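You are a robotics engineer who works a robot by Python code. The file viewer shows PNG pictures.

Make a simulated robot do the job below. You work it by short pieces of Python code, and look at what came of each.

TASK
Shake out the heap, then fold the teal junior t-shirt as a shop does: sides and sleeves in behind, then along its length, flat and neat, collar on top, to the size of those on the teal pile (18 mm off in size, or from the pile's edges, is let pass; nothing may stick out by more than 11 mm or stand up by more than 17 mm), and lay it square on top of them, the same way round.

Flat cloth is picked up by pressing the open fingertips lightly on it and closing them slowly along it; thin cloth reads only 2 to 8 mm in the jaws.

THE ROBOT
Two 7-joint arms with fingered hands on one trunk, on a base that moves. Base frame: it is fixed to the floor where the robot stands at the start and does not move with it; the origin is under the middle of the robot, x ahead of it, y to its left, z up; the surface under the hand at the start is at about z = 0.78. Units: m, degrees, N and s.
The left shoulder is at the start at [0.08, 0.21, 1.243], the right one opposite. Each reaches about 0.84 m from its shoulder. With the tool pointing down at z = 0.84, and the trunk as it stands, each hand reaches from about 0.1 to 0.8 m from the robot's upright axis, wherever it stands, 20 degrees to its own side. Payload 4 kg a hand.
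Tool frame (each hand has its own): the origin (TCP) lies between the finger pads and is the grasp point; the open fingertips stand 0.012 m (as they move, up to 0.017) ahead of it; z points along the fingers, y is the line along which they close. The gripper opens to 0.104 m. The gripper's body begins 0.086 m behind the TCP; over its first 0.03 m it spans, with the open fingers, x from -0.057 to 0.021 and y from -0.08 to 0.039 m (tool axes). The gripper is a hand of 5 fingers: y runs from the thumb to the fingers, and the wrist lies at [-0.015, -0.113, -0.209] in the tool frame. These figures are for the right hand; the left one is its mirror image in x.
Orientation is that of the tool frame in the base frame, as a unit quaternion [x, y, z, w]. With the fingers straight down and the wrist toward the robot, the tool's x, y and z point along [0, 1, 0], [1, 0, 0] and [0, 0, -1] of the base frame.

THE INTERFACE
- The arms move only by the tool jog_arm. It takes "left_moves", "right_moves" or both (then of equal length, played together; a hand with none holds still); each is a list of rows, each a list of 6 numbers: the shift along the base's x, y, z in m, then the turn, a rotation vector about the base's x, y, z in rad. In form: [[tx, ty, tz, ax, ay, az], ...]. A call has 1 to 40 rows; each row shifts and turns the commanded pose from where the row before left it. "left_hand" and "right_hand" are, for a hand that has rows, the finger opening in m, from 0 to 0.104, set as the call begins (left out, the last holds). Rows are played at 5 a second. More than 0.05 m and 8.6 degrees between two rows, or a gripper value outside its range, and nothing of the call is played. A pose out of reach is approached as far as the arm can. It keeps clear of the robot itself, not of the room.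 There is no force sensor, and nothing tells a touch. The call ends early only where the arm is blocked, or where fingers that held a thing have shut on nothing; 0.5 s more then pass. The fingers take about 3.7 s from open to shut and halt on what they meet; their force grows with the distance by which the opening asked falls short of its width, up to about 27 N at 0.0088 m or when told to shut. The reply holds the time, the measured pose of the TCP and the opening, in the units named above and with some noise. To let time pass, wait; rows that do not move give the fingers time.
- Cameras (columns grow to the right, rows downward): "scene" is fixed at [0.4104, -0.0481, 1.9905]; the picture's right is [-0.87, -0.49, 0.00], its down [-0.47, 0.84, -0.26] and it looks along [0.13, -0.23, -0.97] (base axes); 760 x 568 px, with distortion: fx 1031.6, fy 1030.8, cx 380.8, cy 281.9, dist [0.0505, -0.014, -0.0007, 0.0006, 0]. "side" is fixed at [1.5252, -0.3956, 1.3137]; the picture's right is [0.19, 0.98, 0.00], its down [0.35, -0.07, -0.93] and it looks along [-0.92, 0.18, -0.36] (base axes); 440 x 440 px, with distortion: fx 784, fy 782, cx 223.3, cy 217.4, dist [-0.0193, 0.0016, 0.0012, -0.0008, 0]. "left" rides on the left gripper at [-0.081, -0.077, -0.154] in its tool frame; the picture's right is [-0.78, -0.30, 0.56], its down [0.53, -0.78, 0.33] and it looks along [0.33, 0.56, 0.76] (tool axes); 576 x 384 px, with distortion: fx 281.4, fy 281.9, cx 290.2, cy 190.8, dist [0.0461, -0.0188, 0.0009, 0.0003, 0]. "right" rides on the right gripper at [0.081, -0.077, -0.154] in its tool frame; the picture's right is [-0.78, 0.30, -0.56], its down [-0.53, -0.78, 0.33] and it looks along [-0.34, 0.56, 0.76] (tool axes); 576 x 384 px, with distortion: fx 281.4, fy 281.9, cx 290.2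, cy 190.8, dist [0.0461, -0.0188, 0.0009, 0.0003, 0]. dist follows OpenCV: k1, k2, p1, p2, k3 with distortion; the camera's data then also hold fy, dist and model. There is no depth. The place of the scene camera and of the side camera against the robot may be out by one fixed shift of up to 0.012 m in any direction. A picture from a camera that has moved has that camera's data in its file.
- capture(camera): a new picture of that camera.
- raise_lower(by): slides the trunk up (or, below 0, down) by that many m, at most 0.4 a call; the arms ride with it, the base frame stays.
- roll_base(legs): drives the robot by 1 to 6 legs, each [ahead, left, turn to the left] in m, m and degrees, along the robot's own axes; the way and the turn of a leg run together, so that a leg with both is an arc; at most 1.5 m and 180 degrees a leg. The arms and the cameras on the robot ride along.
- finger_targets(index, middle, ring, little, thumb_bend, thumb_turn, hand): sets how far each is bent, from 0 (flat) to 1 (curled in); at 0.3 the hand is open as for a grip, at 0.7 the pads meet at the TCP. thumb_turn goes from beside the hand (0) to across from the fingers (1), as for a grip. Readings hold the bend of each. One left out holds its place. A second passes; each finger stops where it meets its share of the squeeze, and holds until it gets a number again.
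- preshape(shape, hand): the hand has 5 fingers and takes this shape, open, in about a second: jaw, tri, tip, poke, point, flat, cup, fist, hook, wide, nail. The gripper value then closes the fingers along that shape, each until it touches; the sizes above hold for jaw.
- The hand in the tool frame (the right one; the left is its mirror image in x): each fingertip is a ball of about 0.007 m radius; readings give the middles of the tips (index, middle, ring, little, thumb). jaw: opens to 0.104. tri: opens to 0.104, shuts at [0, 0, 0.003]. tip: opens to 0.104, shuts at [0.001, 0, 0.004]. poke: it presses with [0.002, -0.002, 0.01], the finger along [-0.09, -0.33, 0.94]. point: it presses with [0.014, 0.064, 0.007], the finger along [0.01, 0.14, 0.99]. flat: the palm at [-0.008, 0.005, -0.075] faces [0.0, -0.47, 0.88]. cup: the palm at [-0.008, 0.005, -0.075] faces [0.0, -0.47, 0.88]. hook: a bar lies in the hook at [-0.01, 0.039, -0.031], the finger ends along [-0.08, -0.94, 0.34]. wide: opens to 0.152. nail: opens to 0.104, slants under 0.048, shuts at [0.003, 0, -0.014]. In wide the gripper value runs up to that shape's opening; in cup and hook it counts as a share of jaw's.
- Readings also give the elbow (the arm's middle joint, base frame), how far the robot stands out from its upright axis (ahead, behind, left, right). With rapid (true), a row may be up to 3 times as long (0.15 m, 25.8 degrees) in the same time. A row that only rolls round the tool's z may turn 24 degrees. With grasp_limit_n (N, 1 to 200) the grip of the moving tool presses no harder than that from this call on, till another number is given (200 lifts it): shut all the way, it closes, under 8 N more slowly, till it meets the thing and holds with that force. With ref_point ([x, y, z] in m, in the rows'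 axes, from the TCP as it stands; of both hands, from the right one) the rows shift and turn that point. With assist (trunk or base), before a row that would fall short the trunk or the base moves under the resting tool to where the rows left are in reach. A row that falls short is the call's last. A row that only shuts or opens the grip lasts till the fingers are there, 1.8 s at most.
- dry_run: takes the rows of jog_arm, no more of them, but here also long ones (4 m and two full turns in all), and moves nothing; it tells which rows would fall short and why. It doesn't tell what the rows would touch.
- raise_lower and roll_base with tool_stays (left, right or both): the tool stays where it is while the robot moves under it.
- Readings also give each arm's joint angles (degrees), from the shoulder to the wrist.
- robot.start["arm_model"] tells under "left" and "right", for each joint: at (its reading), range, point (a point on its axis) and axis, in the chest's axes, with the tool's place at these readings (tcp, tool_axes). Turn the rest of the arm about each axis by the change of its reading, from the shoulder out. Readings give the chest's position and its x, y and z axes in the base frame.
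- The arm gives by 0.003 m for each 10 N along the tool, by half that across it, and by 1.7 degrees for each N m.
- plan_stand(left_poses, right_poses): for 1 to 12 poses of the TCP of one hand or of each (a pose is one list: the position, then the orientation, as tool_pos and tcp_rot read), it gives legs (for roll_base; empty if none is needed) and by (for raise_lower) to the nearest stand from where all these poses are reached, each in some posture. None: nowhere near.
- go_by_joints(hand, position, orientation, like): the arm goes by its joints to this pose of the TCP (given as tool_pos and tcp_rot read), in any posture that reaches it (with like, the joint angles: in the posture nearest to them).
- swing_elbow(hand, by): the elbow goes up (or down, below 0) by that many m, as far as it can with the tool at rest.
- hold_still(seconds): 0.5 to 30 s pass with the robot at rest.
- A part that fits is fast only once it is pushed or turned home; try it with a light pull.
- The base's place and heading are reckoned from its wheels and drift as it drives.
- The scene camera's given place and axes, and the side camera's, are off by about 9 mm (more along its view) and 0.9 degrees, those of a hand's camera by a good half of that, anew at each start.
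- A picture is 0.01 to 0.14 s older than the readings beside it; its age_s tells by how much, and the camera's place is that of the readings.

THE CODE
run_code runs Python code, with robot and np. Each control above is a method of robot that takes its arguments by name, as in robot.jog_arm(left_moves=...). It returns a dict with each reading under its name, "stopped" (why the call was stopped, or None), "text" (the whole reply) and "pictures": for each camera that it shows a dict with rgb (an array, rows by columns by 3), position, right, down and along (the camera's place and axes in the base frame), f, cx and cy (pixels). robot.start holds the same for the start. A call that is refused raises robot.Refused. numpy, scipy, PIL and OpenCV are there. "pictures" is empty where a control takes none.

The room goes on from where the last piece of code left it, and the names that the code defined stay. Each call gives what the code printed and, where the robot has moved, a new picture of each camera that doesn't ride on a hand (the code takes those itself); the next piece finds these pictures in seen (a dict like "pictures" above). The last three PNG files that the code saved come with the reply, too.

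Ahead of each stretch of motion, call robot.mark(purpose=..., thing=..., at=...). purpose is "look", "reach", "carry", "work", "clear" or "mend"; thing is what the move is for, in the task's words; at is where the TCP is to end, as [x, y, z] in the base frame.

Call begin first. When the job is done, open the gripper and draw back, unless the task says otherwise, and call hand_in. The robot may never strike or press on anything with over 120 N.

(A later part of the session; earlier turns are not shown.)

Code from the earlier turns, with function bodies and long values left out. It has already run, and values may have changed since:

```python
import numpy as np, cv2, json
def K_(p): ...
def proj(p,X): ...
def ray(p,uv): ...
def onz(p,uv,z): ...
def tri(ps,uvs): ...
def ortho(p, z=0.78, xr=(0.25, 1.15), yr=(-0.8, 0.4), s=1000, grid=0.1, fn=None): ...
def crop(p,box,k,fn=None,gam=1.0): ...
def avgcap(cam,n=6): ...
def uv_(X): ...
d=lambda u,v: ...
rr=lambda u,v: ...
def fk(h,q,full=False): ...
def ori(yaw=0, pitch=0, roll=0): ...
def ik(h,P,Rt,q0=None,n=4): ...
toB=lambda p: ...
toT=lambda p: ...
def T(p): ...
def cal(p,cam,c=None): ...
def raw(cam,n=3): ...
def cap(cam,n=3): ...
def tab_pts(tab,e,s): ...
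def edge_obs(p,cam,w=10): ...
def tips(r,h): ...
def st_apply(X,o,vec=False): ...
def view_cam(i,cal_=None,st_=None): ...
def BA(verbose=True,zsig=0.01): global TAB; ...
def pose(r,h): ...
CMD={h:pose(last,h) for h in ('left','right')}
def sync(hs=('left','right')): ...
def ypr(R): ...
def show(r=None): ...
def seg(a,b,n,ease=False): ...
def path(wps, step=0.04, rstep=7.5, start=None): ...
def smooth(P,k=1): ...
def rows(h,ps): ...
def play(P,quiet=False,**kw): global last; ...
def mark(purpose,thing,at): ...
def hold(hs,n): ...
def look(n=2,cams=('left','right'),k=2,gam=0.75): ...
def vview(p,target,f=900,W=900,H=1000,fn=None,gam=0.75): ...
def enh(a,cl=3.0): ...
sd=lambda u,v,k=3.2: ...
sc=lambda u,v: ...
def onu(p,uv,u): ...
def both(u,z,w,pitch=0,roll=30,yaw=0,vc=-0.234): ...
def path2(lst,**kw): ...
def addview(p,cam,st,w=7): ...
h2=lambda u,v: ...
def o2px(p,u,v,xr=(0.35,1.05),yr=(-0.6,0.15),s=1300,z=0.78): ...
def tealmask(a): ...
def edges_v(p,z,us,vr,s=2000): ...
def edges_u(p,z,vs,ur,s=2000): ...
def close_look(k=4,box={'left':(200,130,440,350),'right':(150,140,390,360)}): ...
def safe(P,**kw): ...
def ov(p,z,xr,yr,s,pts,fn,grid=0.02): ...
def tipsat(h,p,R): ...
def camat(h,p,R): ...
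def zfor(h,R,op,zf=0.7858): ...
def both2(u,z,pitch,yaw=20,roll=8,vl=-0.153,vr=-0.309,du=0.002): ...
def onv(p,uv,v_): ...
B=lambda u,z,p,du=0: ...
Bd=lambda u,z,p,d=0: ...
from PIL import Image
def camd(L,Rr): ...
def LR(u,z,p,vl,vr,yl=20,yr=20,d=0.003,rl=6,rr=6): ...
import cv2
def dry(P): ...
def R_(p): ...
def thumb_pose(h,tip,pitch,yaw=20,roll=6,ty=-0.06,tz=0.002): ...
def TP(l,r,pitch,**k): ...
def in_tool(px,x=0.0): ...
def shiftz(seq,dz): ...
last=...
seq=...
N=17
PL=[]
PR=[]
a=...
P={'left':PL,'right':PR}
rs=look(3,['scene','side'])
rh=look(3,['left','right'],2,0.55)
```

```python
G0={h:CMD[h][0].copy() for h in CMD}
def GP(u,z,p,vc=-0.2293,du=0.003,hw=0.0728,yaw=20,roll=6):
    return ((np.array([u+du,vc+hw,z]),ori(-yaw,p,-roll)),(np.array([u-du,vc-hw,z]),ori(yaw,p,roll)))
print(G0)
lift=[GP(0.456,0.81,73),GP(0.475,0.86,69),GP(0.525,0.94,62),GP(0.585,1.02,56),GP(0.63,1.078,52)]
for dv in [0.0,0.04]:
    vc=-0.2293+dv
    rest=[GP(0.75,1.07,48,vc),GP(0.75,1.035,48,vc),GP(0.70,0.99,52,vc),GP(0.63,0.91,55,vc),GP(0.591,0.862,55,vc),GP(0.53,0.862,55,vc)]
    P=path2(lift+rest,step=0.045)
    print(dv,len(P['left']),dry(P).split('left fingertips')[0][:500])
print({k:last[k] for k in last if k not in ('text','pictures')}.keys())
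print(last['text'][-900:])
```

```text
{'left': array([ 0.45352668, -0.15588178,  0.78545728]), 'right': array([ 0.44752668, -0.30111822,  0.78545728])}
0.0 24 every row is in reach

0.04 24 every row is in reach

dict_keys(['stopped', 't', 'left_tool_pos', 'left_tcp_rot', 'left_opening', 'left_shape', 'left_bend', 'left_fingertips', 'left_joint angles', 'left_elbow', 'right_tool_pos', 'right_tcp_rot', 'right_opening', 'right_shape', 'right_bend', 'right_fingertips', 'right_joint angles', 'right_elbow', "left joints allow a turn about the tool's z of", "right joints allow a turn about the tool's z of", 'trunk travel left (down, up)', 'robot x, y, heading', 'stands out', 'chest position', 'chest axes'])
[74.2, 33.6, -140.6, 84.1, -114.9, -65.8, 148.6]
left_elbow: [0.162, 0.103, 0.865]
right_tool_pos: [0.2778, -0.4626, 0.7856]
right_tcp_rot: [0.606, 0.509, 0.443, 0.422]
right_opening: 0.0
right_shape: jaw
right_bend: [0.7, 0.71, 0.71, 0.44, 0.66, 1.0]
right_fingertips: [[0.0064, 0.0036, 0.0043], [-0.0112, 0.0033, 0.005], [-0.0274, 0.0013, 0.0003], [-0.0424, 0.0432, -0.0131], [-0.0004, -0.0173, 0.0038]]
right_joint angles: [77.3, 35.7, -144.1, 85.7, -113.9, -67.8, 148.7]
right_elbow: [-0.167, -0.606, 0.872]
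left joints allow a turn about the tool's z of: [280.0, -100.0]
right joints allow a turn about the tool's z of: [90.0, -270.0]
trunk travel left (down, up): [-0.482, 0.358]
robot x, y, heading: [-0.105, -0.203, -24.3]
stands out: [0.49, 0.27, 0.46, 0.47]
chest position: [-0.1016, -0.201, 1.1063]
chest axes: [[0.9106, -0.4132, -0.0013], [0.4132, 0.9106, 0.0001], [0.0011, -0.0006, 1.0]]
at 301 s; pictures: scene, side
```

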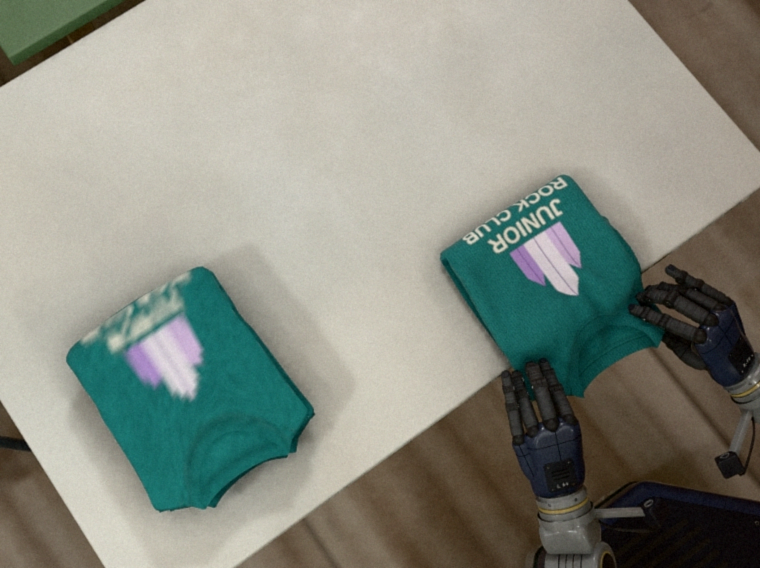

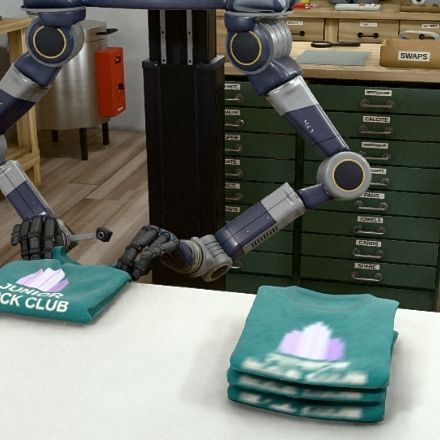

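```python
PILE0={'scene':cap('scene',8),'side':cap('side',8)}
mark('carry','teal t-shirt: onto the teal pile',[0.633,-0.156,1.078])
P=path2([GP(0.456,0.81,73),GP(0.475,0.86,69),GP(0.49,0.885,67)],step=0.02)
safe(P)
rs=look(3,['scene','side'])
rh=look(3,['left','right'],2,0.6)
ortho(PILE0['scene'],0.836,(0.50,0.82),(0.03,0.37),2800,0.02,'c.png')
```

```text
t 302.6 stopped None chest z 1.1071
  left [ 0.4935 -0.1574  0.8851] ypr [-20.2  67.4  -5.7] err [ 0.5 -0.9  0.1] open 0.0 q [  79   36 -126  107  -95  -36  126] elb [0.09 0.17 0.87]
  right [ 0.4876 -0.3028  0.8854] ypr [20.  67.4  6.2] err [ 0.6 -0.7  0.4] open 0.0 q [  82   40 -130  109  -94  -40  128] elb [ 0.09 -0.64  0.88]
at 303 s; pictures: scene, side, a.png, b.png, c.png
```

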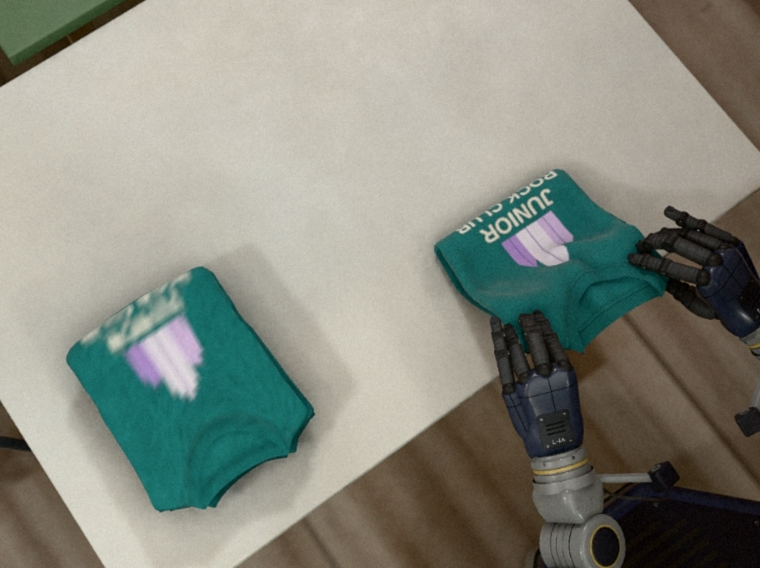

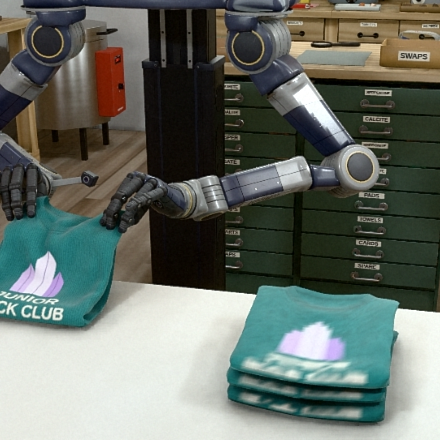

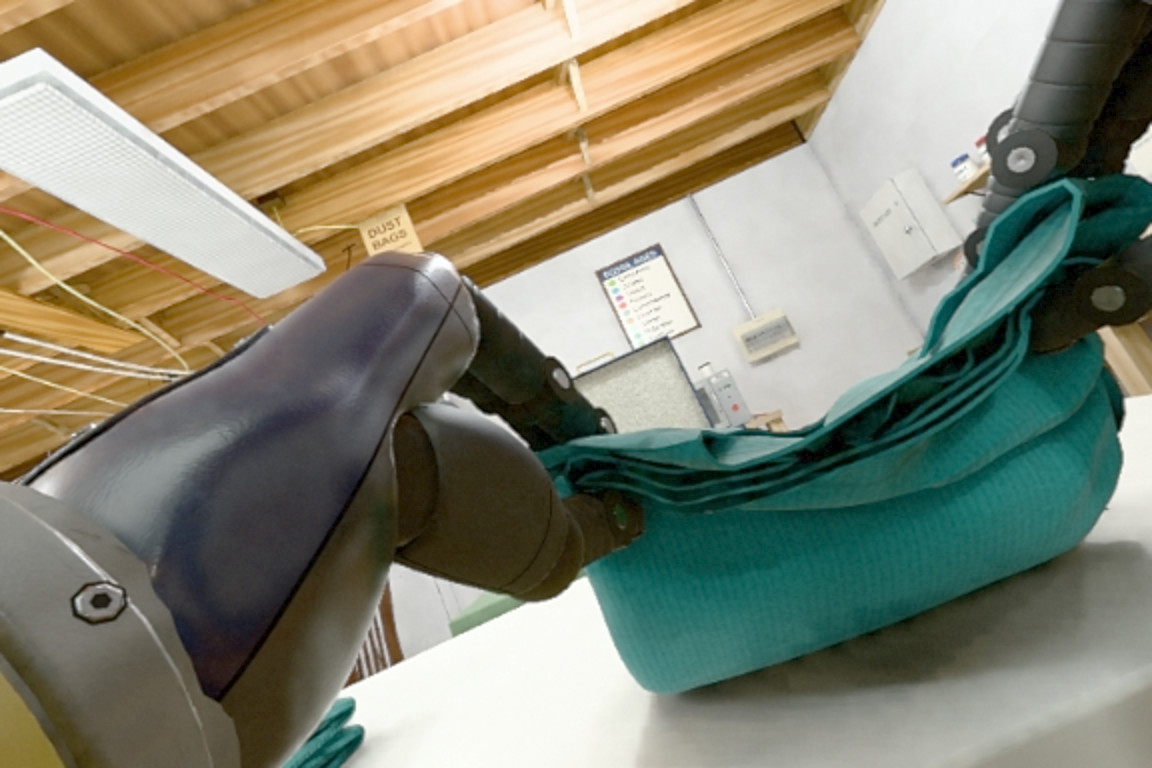

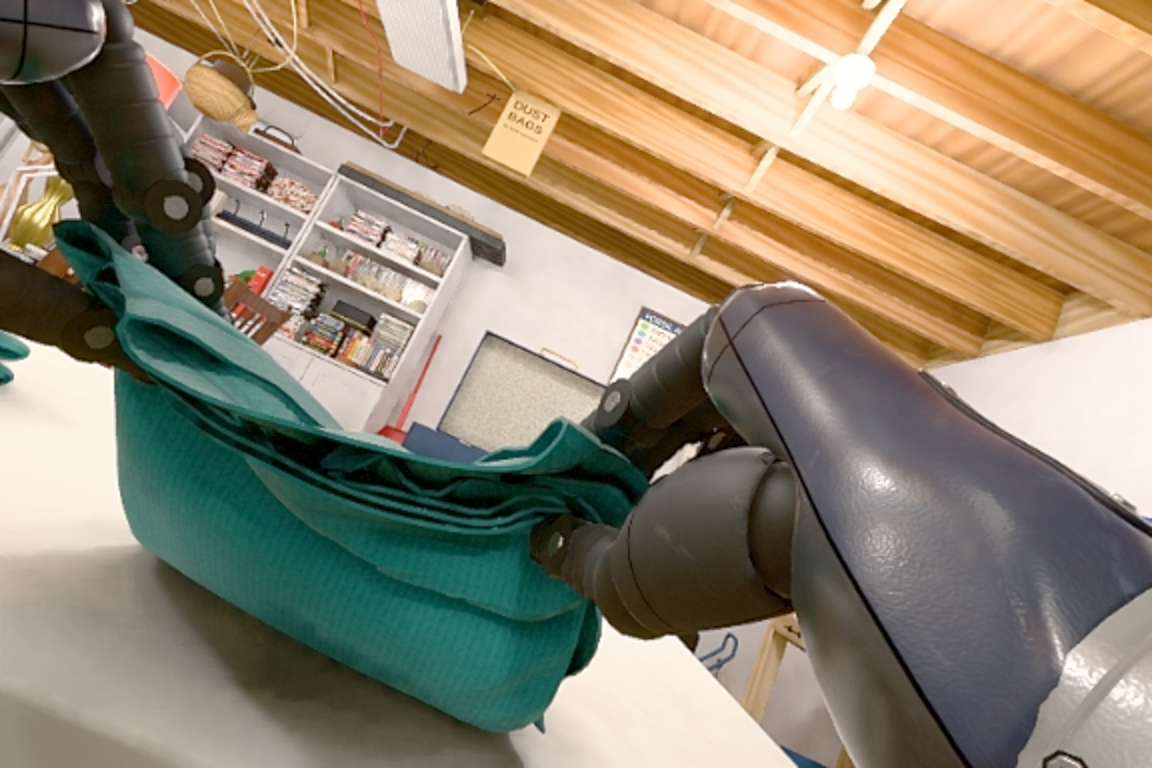

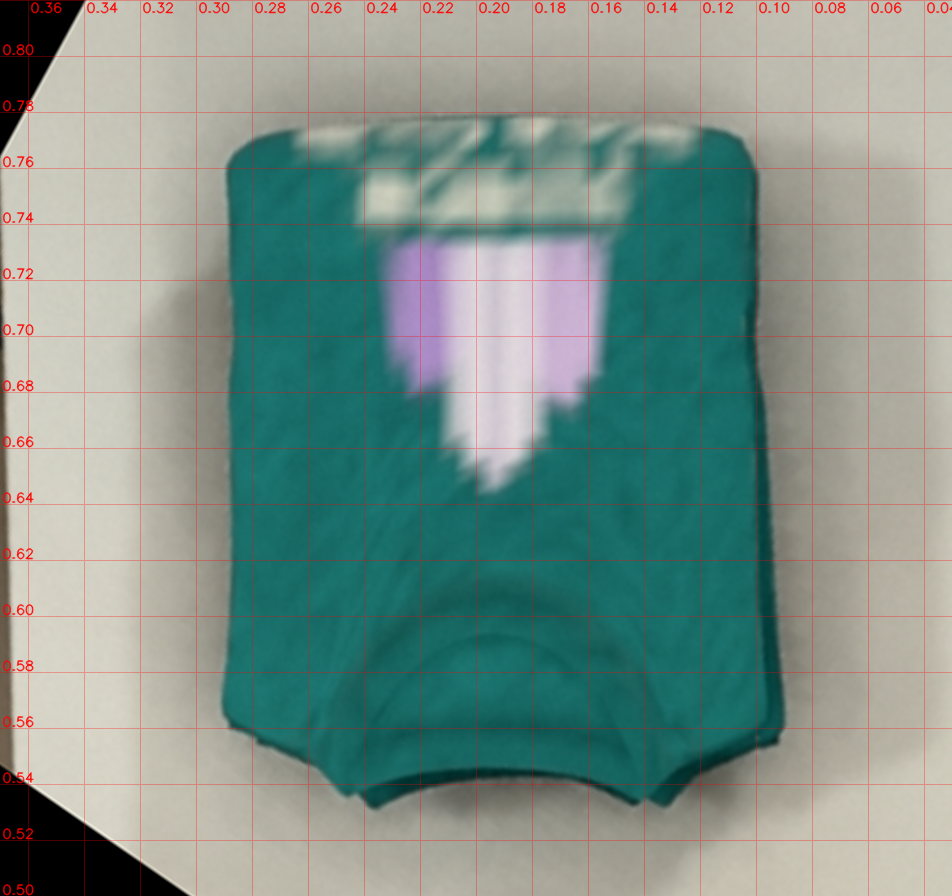

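```python
mark('carry','teal t-shirt: onto the teal pile',[0.70,0.266,1.075])
P=path2([GP(0.53,0.945,63),GP(0.59,1.02,58),GP(0.65,1.065,55),GP(0.70,1.075,53)],step=0.03)
safe(P)
rs0=look(2,['scene','side'])
last=robot.roll_base(legs=[[0.005,0.42,0.0]]); sync(); show()
print(last['robot x, y, heading'], last['stopped'])
rs=look(3,['scene','side'])
rh=look(3,['left','right'],2,0.6)
Image.fromarray(rs0['side']['rgb'].astype(np.uint8)).resize((880,880),Image.BICUBIC).save('c.png')
```

```text
t 306.0 stopped None chest z 1.1095
  left [ 0.703  -0.1574  1.0753] ypr [-20.1  53.2  -6.1] err [ 0.  -0.9  0.3] open 0.0 q [ 35  83 -82  84   4 -28  82] elb [0.3  0.18 1.07]
  right [ 0.6977 -0.3024  1.076 ] ypr [19.9 53.2  6.1] err [ 0.7 -0.3  1. ] open 0.0 q [ 39  86 -85  87   3 -29  88] elb [ 0.29 -0.64  1.09]
t 311.4 stopped None chest z 1.1095
  left [0.7034 0.2721 1.0747] ypr [-19.7  53.2  -6.1] err [0. 0. 0.] open 0.0 q [ 35  83 -82  84   4 -28  82] elb [0.3  0.6  1.07]
  right [0.6988 0.1268 1.0752] ypr [20.3 53.2  6.1] err [0. 0. 0.] open 0.0 q [ 39  86 -85  87   3 -29  88] elb [ 0.3  -0.21  1.08]
[0.0783, 0.1838, -23.9] None
at 312 s; pictures: scene, side, a.png, b.png, c.png
```

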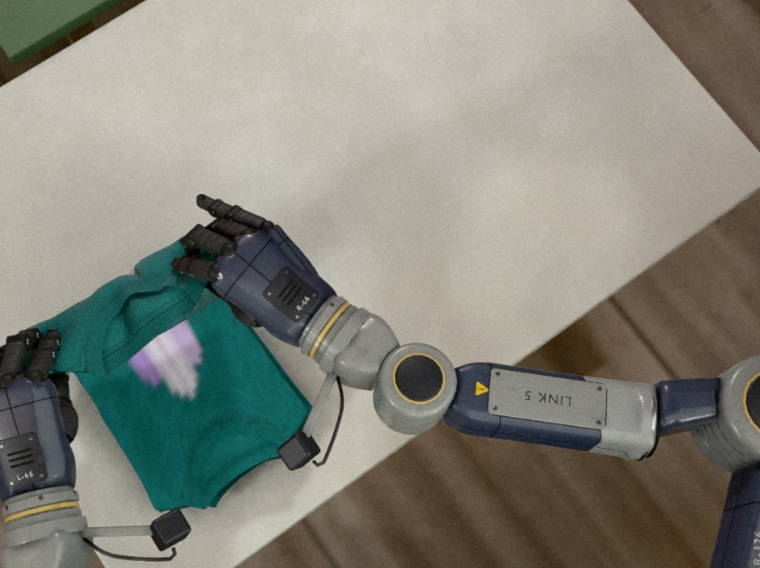

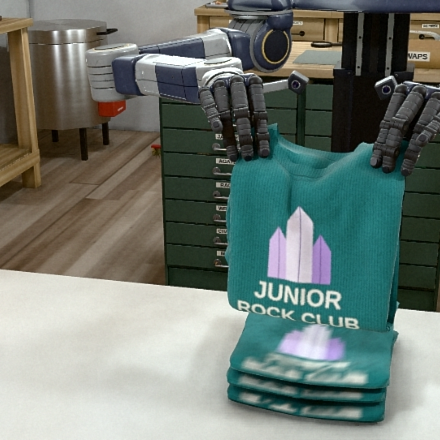

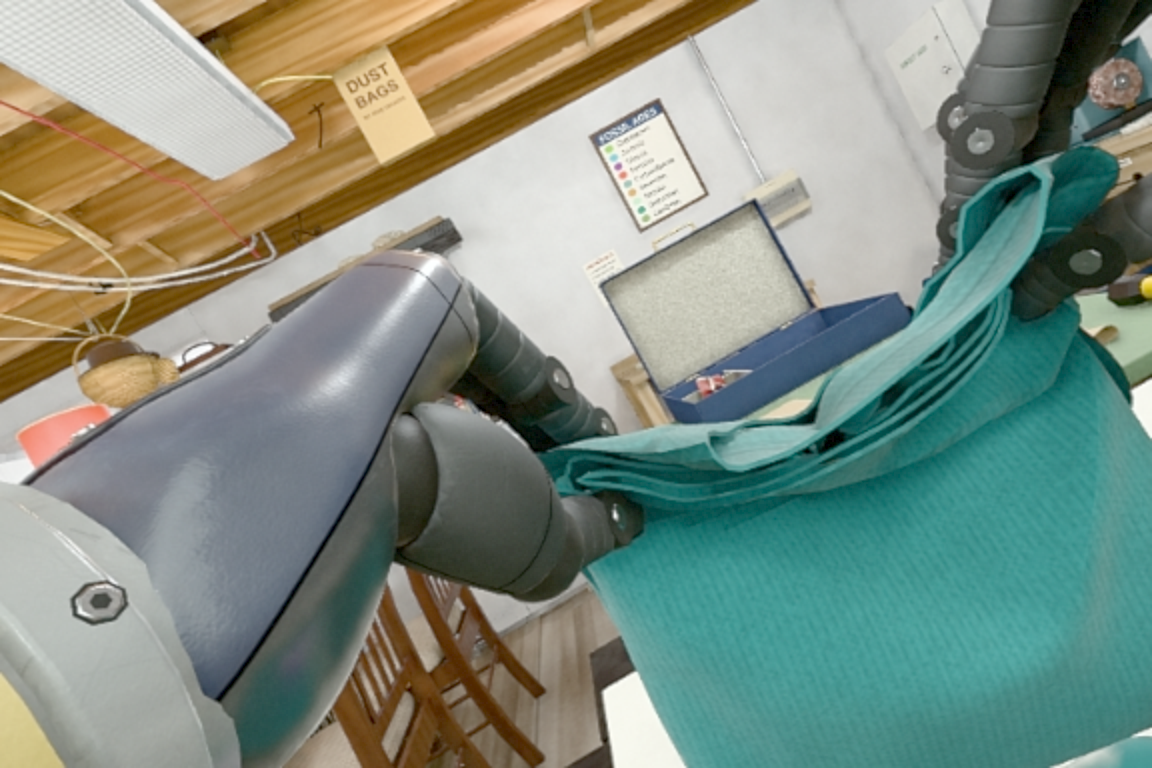

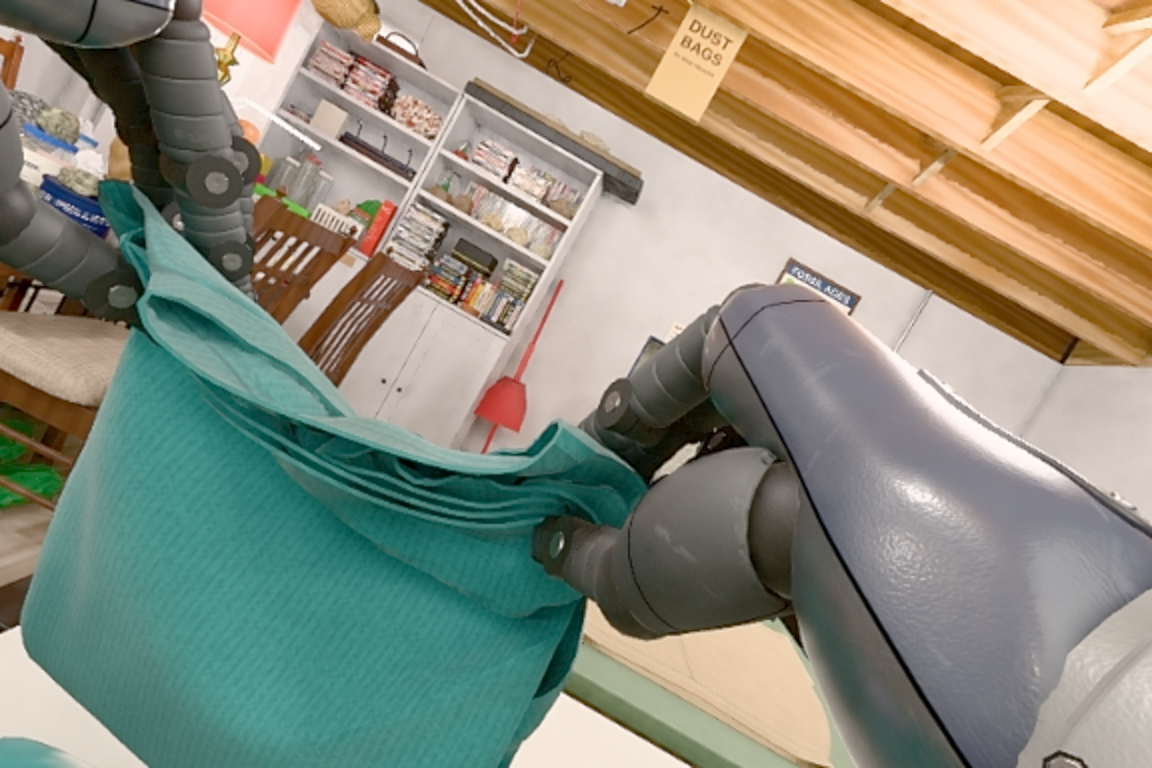

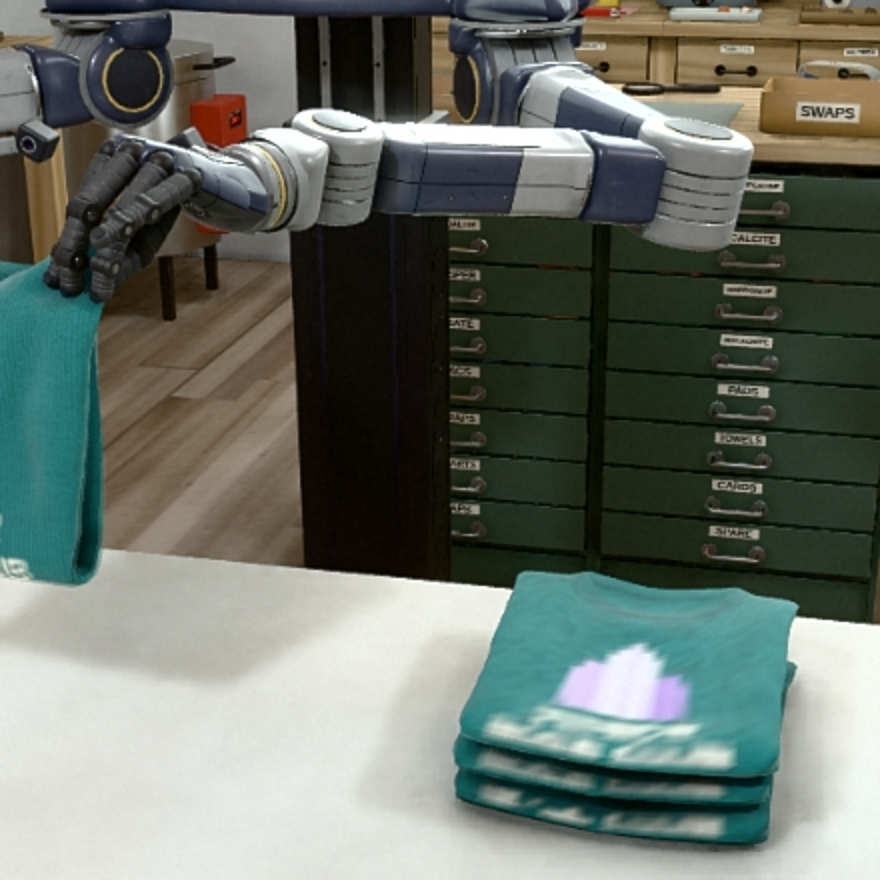

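```python
def tipview(p,box,k,fn,r=None,extra=None):
    r=r or last
    x0,y0,x1,y1=box
    a=p['rgb'][y0:y1,x0:x1].astype(np.uint8)
    im=np.array(Image.fromarray((255*(a/255.)**0.6).astype(np.uint8)).resize(((x1-x0)*k,(y1-y0)*k),Image.BICUBIC))
    for h in ['left','right']:
        for X in tips(r,h):
            q=np.array(proj(p,X)).reshape(-1)
            rad=0.007*p['f']/abs((X-p['position'])@p['along'])*k
            cv2.circle(im,(int((q[0]-x0+.5)*k),int((q[1]-y0+.5)*k)),int(rad),(255,0,0),1)
    if extra is not None:
        for X in extra:
            q=np.array(proj(p,np.array(X))).reshape(-1)
            cv2.circle(im,(int((q[0]-x0+.5)*k),int((q[1]-y0+.5)*k)),3,(255,255,0),-1)
    Image.fromarray(im).save(fn)
rs=look(6,['scene','side'])
tipview(rs['scene'],(0,180,260,400),5,'a.png')
tipview(rs['side'],(190,60,440,350),4,'b.png')
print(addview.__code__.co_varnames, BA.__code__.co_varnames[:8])
```

```text
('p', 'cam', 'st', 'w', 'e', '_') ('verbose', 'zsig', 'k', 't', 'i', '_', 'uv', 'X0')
at 312 s; pictures: a.png, b.png
```

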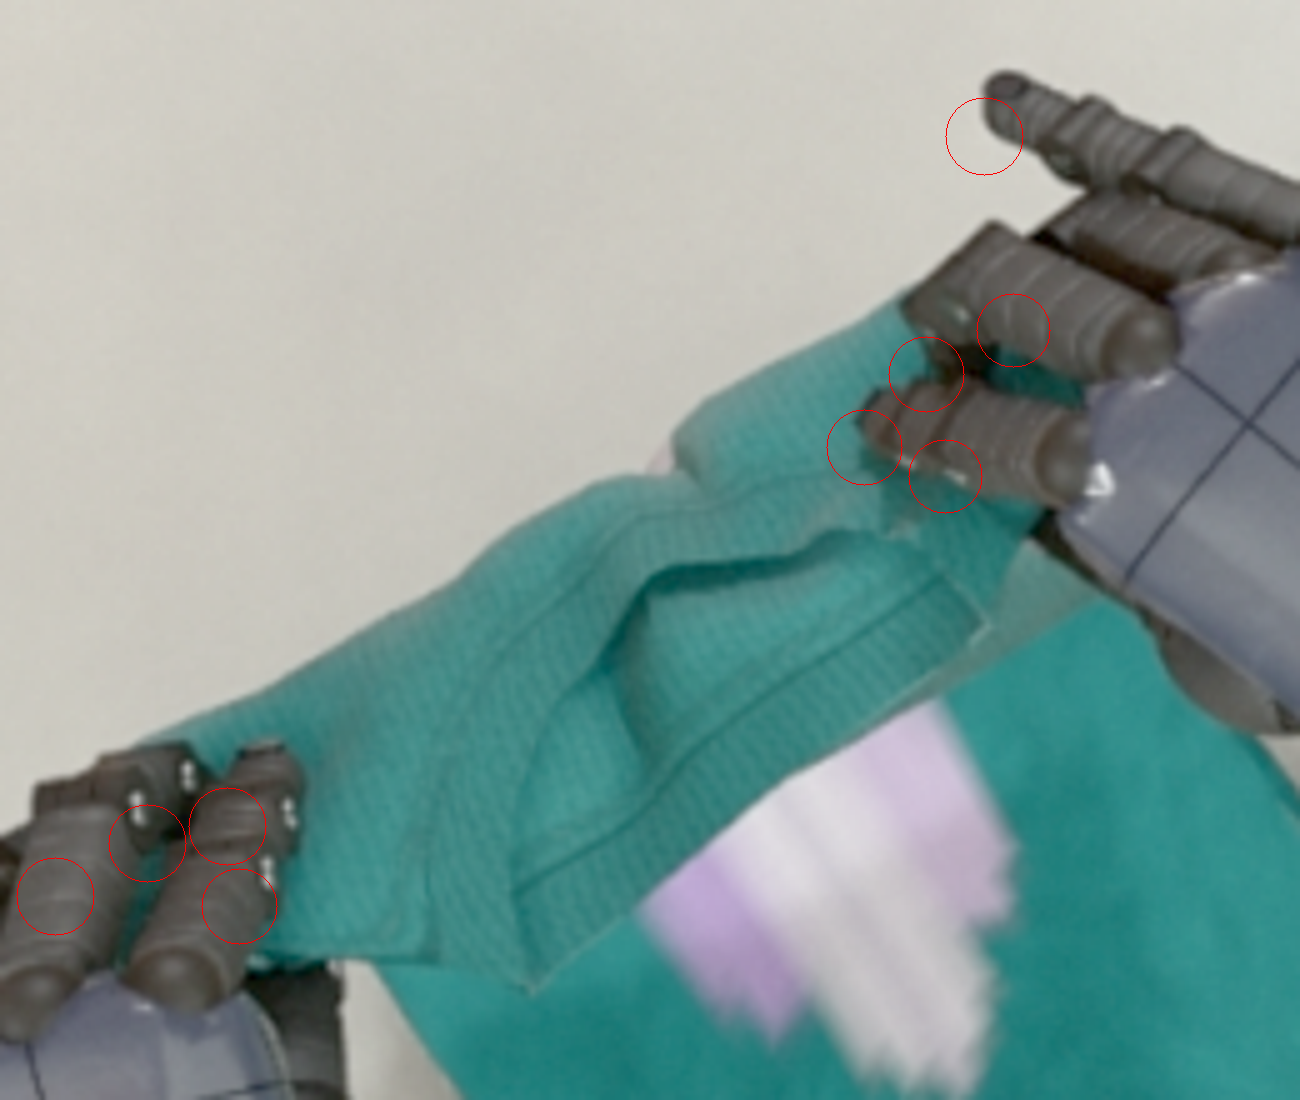

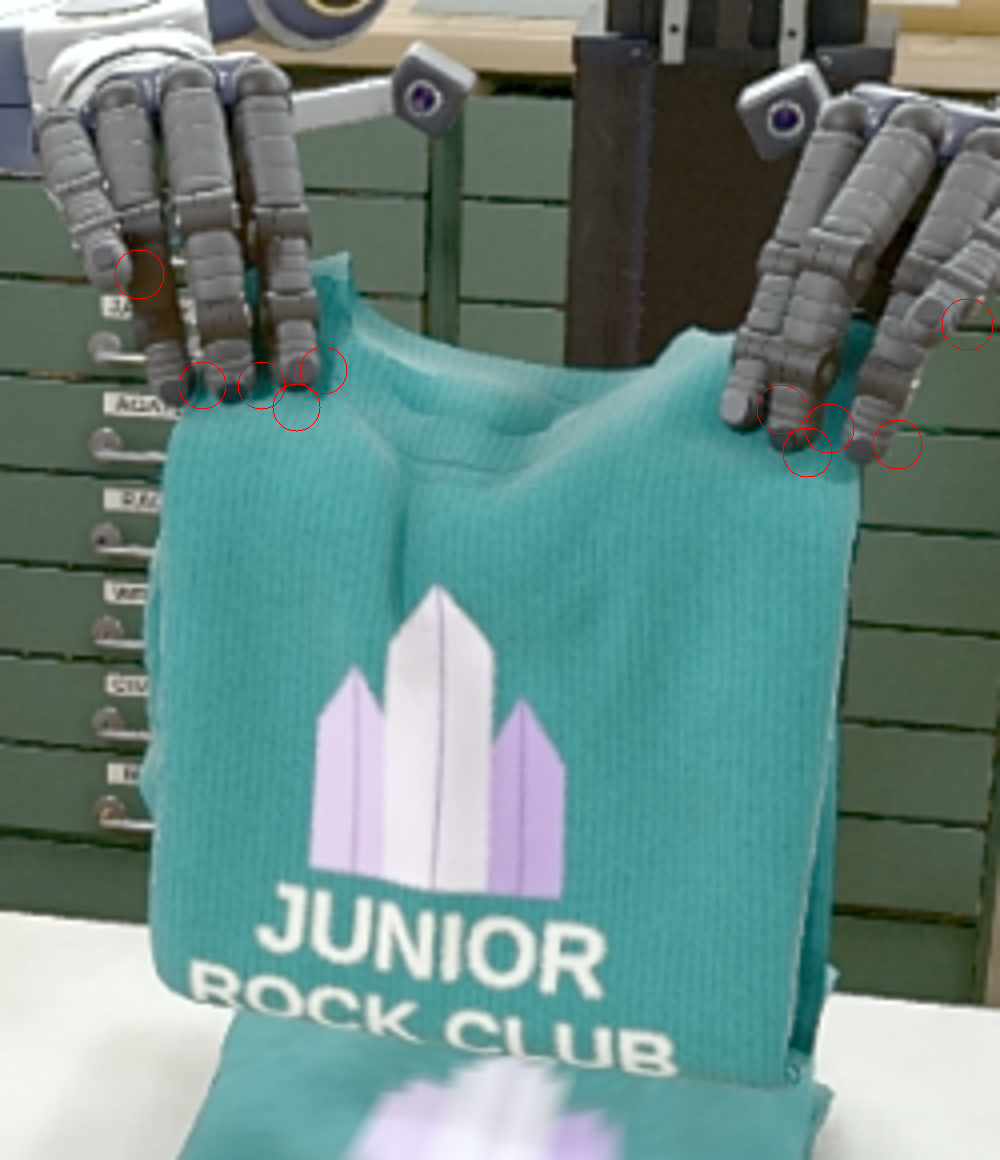

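```python
print('loop (before roll)',[np.round(onv(rs0['side'],px,-0.134)[0],3).tolist() for px in [(39,286),(43,292),(50,286),(51,250),(42,250)]])
for nm,px in [('R bottom',(190+160/4,60+965/4)),('L bottom front',(190+785/4,60+1060/4)),('L back',(190+828/4,60+950/4)),('R sleeve',(190+143/4,60+780/4)),('bottom mid',(190+470/4,60+1048/4)),('L top',(190+862/4,60+480/4)),('R top',(190+168/4,60+440/4))]:
    print(nm,[np.round(onu(rs['side'],px,u)[0],3).tolist() for u in (0.69,0.715,0.74)])
a=rs0['side']['rgb'][120:320,0:100]
Image.fromarray(enh(a.astype(np.uint8))).resize((500,1000),Image.BICUBIC).save('c.png')
```

```text
loop (before roll) [[0.774, -0.134, 0.91], [0.766, -0.134, 0.898], [0.747, -0.134, 0.897], [0.735, -0.134, 0.941], [0.758, -0.134, 0.951]]
R bottom [[0.69, 0.085, 0.874], [0.715, 0.091, 0.887], [0.74, 0.097, 0.9]]
L bottom front [[0.69, 0.28, 0.865], [0.715, 0.28, 0.879], [0.74, 0.281, 0.892]]
L back [[0.69, 0.29, 0.904], [0.715, 0.29, 0.916], [0.74, 0.29, 0.928]]
R sleeve [[0.69, 0.079, 0.937], [0.715, 0.086, 0.949], [0.74, 0.092, 0.96]]
bottom mid [[0.69, 0.184, 0.857], [0.715, 0.187, 0.871], [0.74, 0.19, 0.884]]
L top [[0.69, 0.288, 1.051], [0.715, 0.289, 1.059], [0.74, 0.289, 1.067]]
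R top [[0.69, 0.087, 1.048], [0.715, 0.093, 1.056], [0.74, 0.099, 1.065]]
at 312 s; pictures: c.png
```

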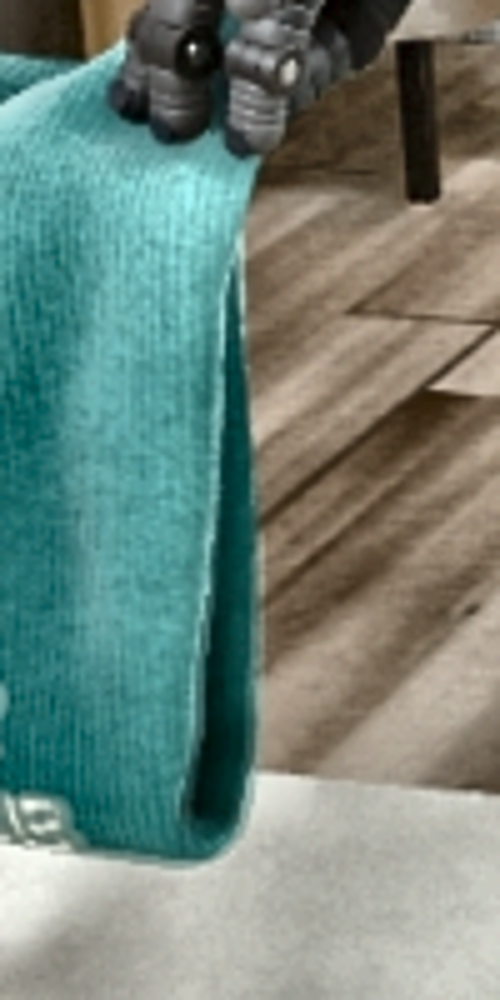

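```python
for px in [(190,319),(205,309),(218,301)]:
    print(px,[np.round(onz(rs['scene'],px,z)[0],3).tolist() for z in (0.89,0.91)])
rh=look(3,['left','right'],2,0.6)
OFF=np.array([0.0,-0.0085,0.001])
for px in [(22,630),(35,660),(60,685)]:
    print('right cam, left-bottom corner',px,[np.round(onv(rh['right'],h2(*px),v)[0]+OFF,3).tolist() for v in (0.285,0.295)])
print('pile far-left corner via right cam',np.round(onz(rh['right'],h2(30,738),0.833)[0]+OFF,3))
print('pile far-right corner via left cam',np.round(onz(rh['left'],h2(1140,738),0.833)[0]+OFF,3))
```

```text
(190, 319) [[0.708, 0.149, 0.89], [0.703, 0.149, 0.91]]
(205, 309) [[0.709, 0.13, 0.89], [0.703, 0.13, 0.91]]
(218, 301) [[0.709, 0.113, 0.89], [0.703, 0.114, 0.91]]
right cam, left-bottom corner (22, 630) [[0.727, 0.276, 0.922], [0.742, 0.286, 0.908]]
right cam, left-bottom corner (35, 660) [[0.743, 0.276, 0.899], [0.758, 0.286, 0.883]]
right cam, left-bottom corner (60, 685) [[0.767, 0.276, 0.87], [0.785, 0.286, 0.853]]
pile far-left corner via right cam [0.774 0.281 0.834]
pile far-right corner via left cam [0.771 0.106 0.834]
at 312 s; pictures: a.png, b.png
```

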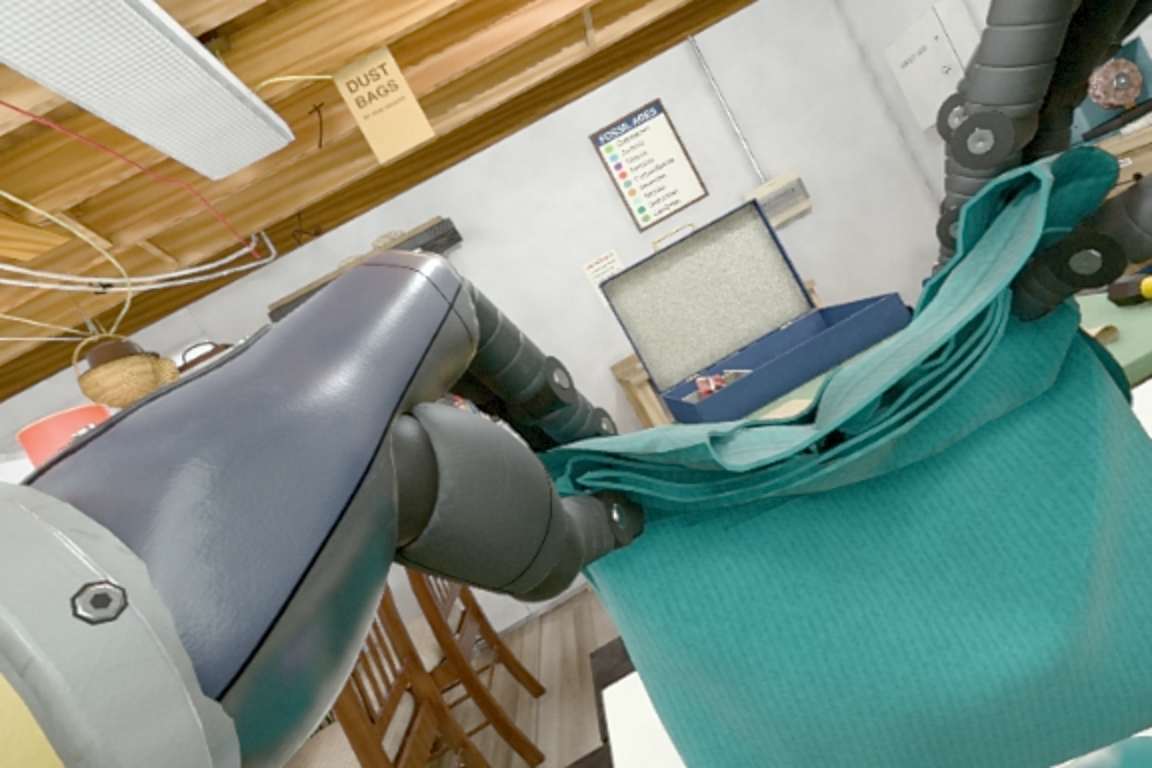

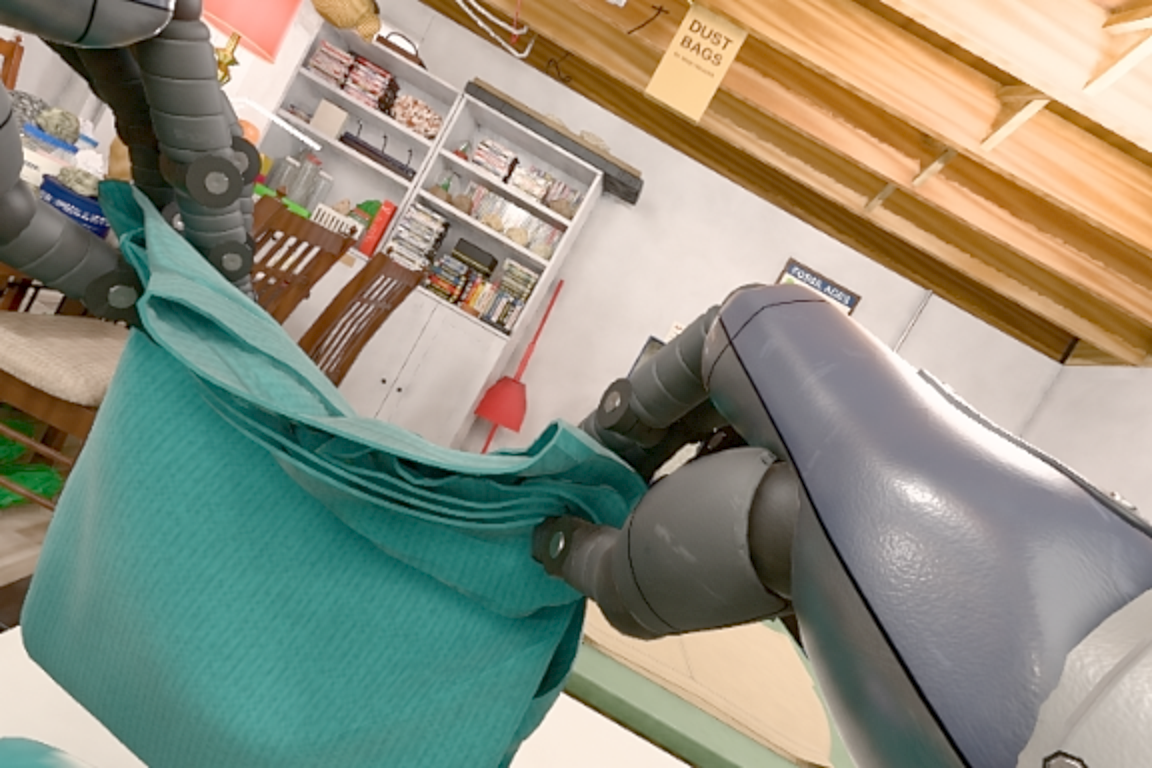

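```python
VC=0.2015
G=lambda u,z,p,vc=None,du=0.003: GP(u,z,p,VC if vc is None else vc,du)
mark('carry','teal t-shirt: onto the teal pile',[0.625,0.274,0.90])
P=path2([G(0.73,1.062,53),G(0.748,1.042,53)],step=0.016)
P2=path({'left':[s[0] for s in [G(0.75,1.03,53),G(0.744,1.018,53),G(0.712,0.995,54),G(0.667,0.952,55),G(0.625,0.902,55)]],'right':[s[1] for s in [G(0.75,1.03,53),G(0.744,1.018,53),G(0.712,0.995,54),G(0.667,0.952,55),G(0.625,0.902,55)]]},step=0.014,start={'left':P['left'][-1],'right':P['right'][-1]})
P={h:P[h]+P2[h] for h in P}
print(len(P['left']))
safe(P)
rs=look(4,['scene','side'])
rh=look(3,['left','right'],2,0.6)
ortho(rs['scene'],0.85,(0.50,0.84),(0.03,0.37),2800,0.02,'c.png')
```

```text
20
t 316.2 stopped None chest z 1.1101
  left [0.6269 0.273  0.9022] ypr [-20.   55.   -6.2] err [-1.1 -1.3  0.2] open 0.0 q [ 46  38 -80  92 -35 -18  78] elb [0.18 0.56 0.87]
  right [0.621  0.1279 0.9022] ypr [20.1 55.2  6.2] err [-1.  -0.8  0.2] open 0.0 q [ 51  41 -87  95 -40 -21  87] elb [ 0.19 -0.17  0.88]
at 317 s; pictures: scene, side, a.png, b.png, c.png
```

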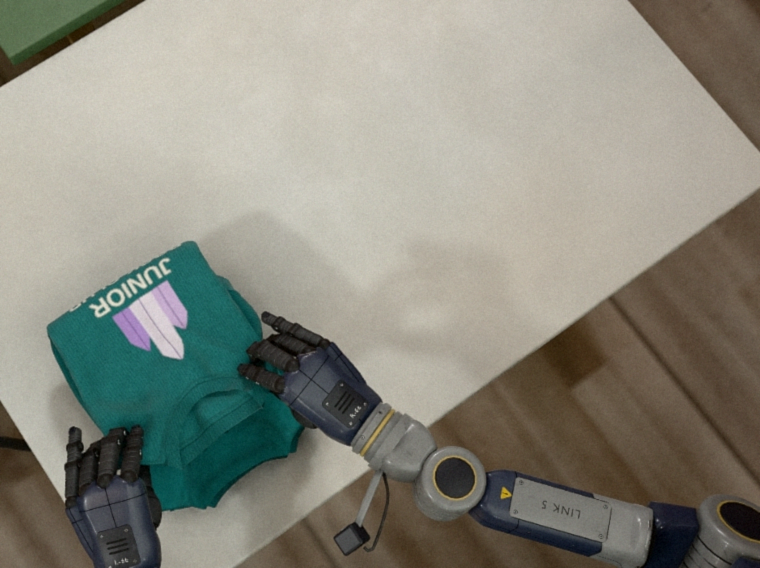

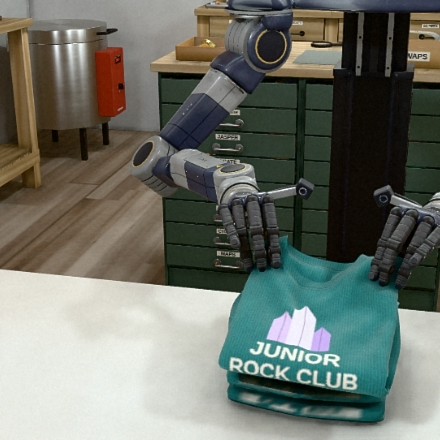

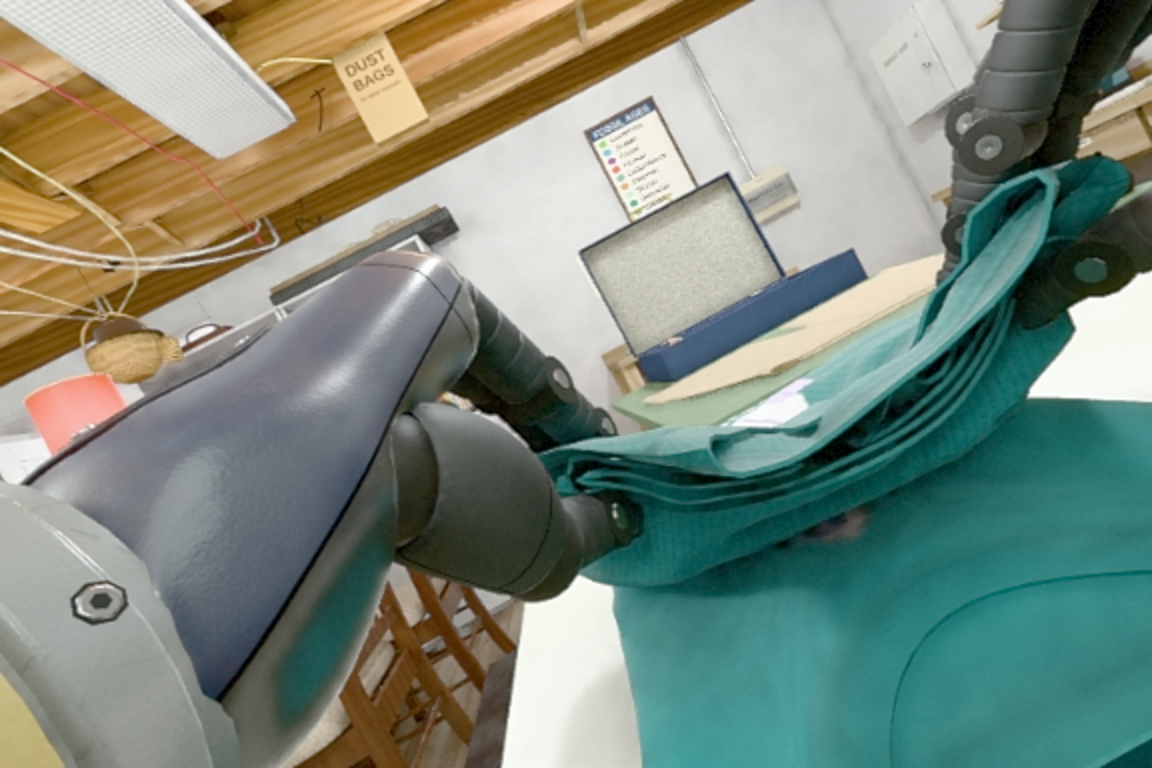

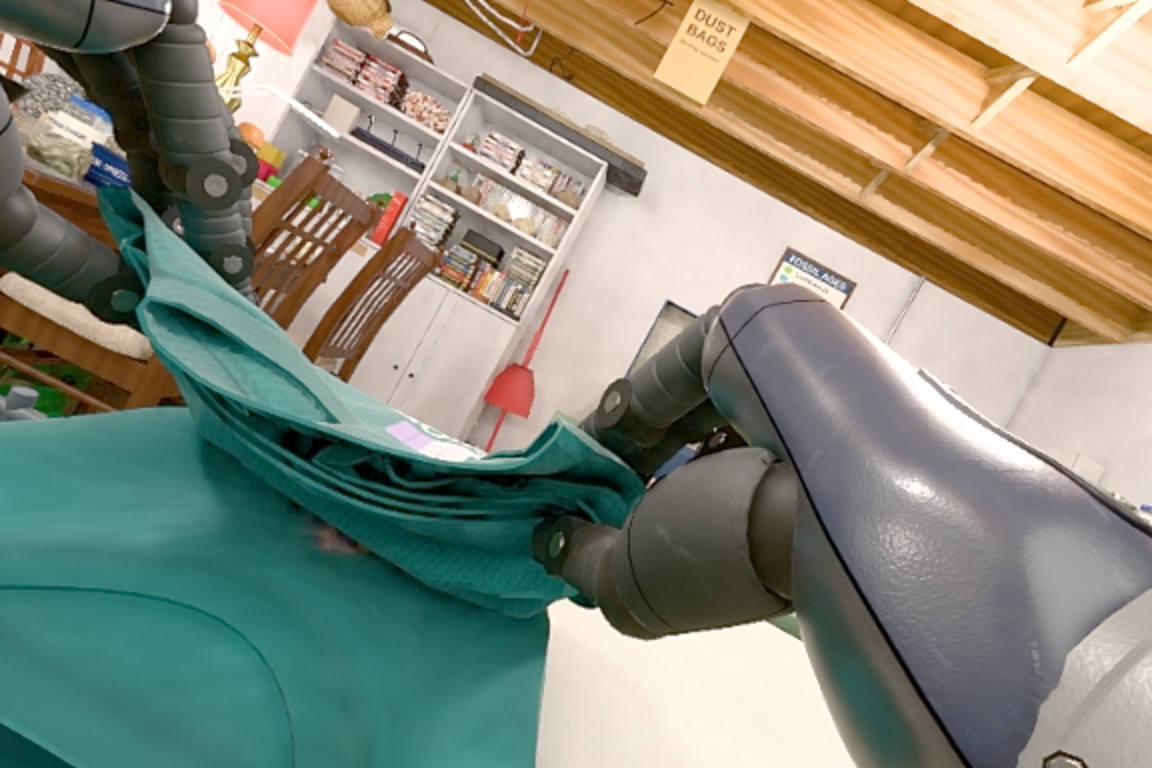

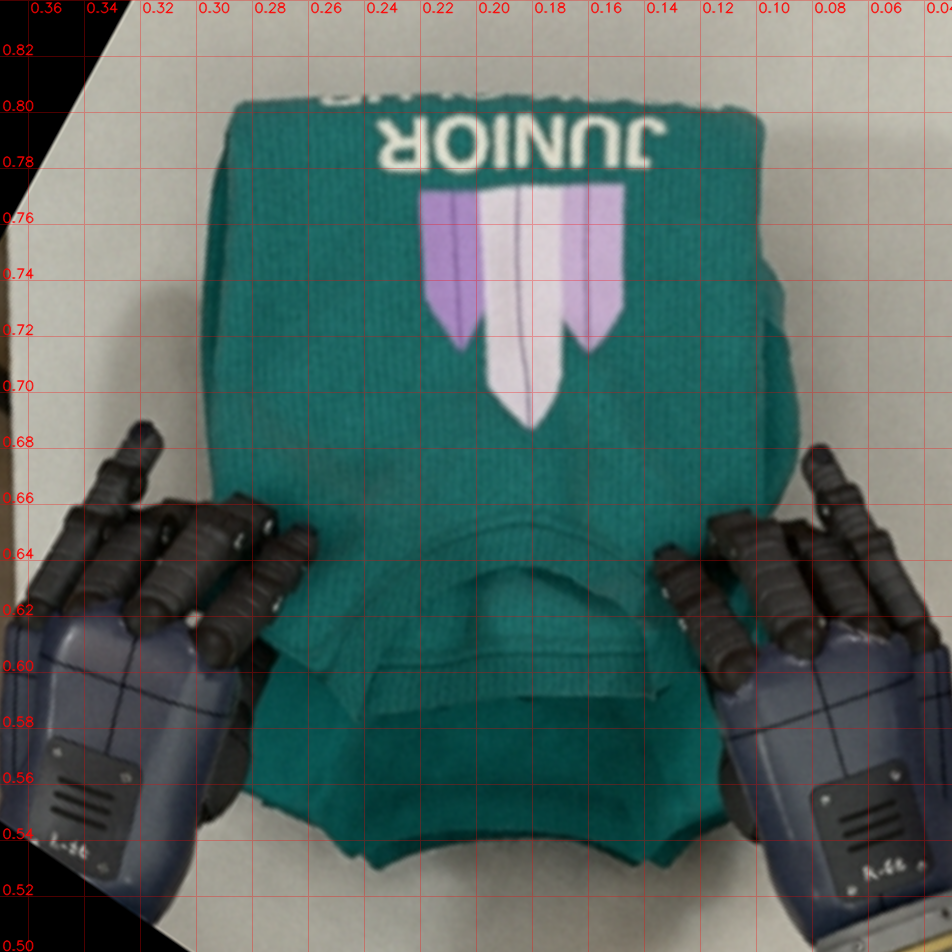

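```python
VC=0.2008
mark('carry','teal t-shirt: onto the teal pile',[0.597,0.274,0.867])
P=path2([G(0.607,0.884,55),G(0.595,0.868,55)],step=0.007)
safe(P)
print(tips(last,'left').round(3)); print(tips(last,'right').round(3))
rs=look(4,['scene','side'])
rh=look(3,['left','right'],2,0.6)
ortho(rs['scene'],0.85,(0.50,0.84),(0.03,0.37),2800,0.02,'c.png')
```

```text
t 318.6 stopped None chest z 1.1093
  left [0.5973 0.2723 0.869 ] ypr [-20.   55.   -6.2] err [-0.7 -1.3  1. ] open 0.0 q [ 53  28 -84  94 -43 -13  77] elb [0.13 0.54 0.84]
  right [0.5921 0.1272 0.8685] ypr [20.1 55.2  6.2] err [ 0.1 -0.8  0.5] open 0.0 q [ 60  30 -91  96 -50 -15  85] elb [ 0.14 -0.15  0.85]
[[0.599 0.265 0.87 ]
 [0.606 0.278 0.867]
 [0.607 0.297 0.865]
 [0.627 0.312 0.905]
 [0.591 0.272 0.855]]
[[0.595 0.135 0.87 ]
 [0.602 0.119 0.867]
 [0.601 0.101 0.865]
 [0.62  0.087 0.903]
 [0.587 0.126 0.856]]
at 321 s; pictures: scene, side, a.png, b.png, c.png
```

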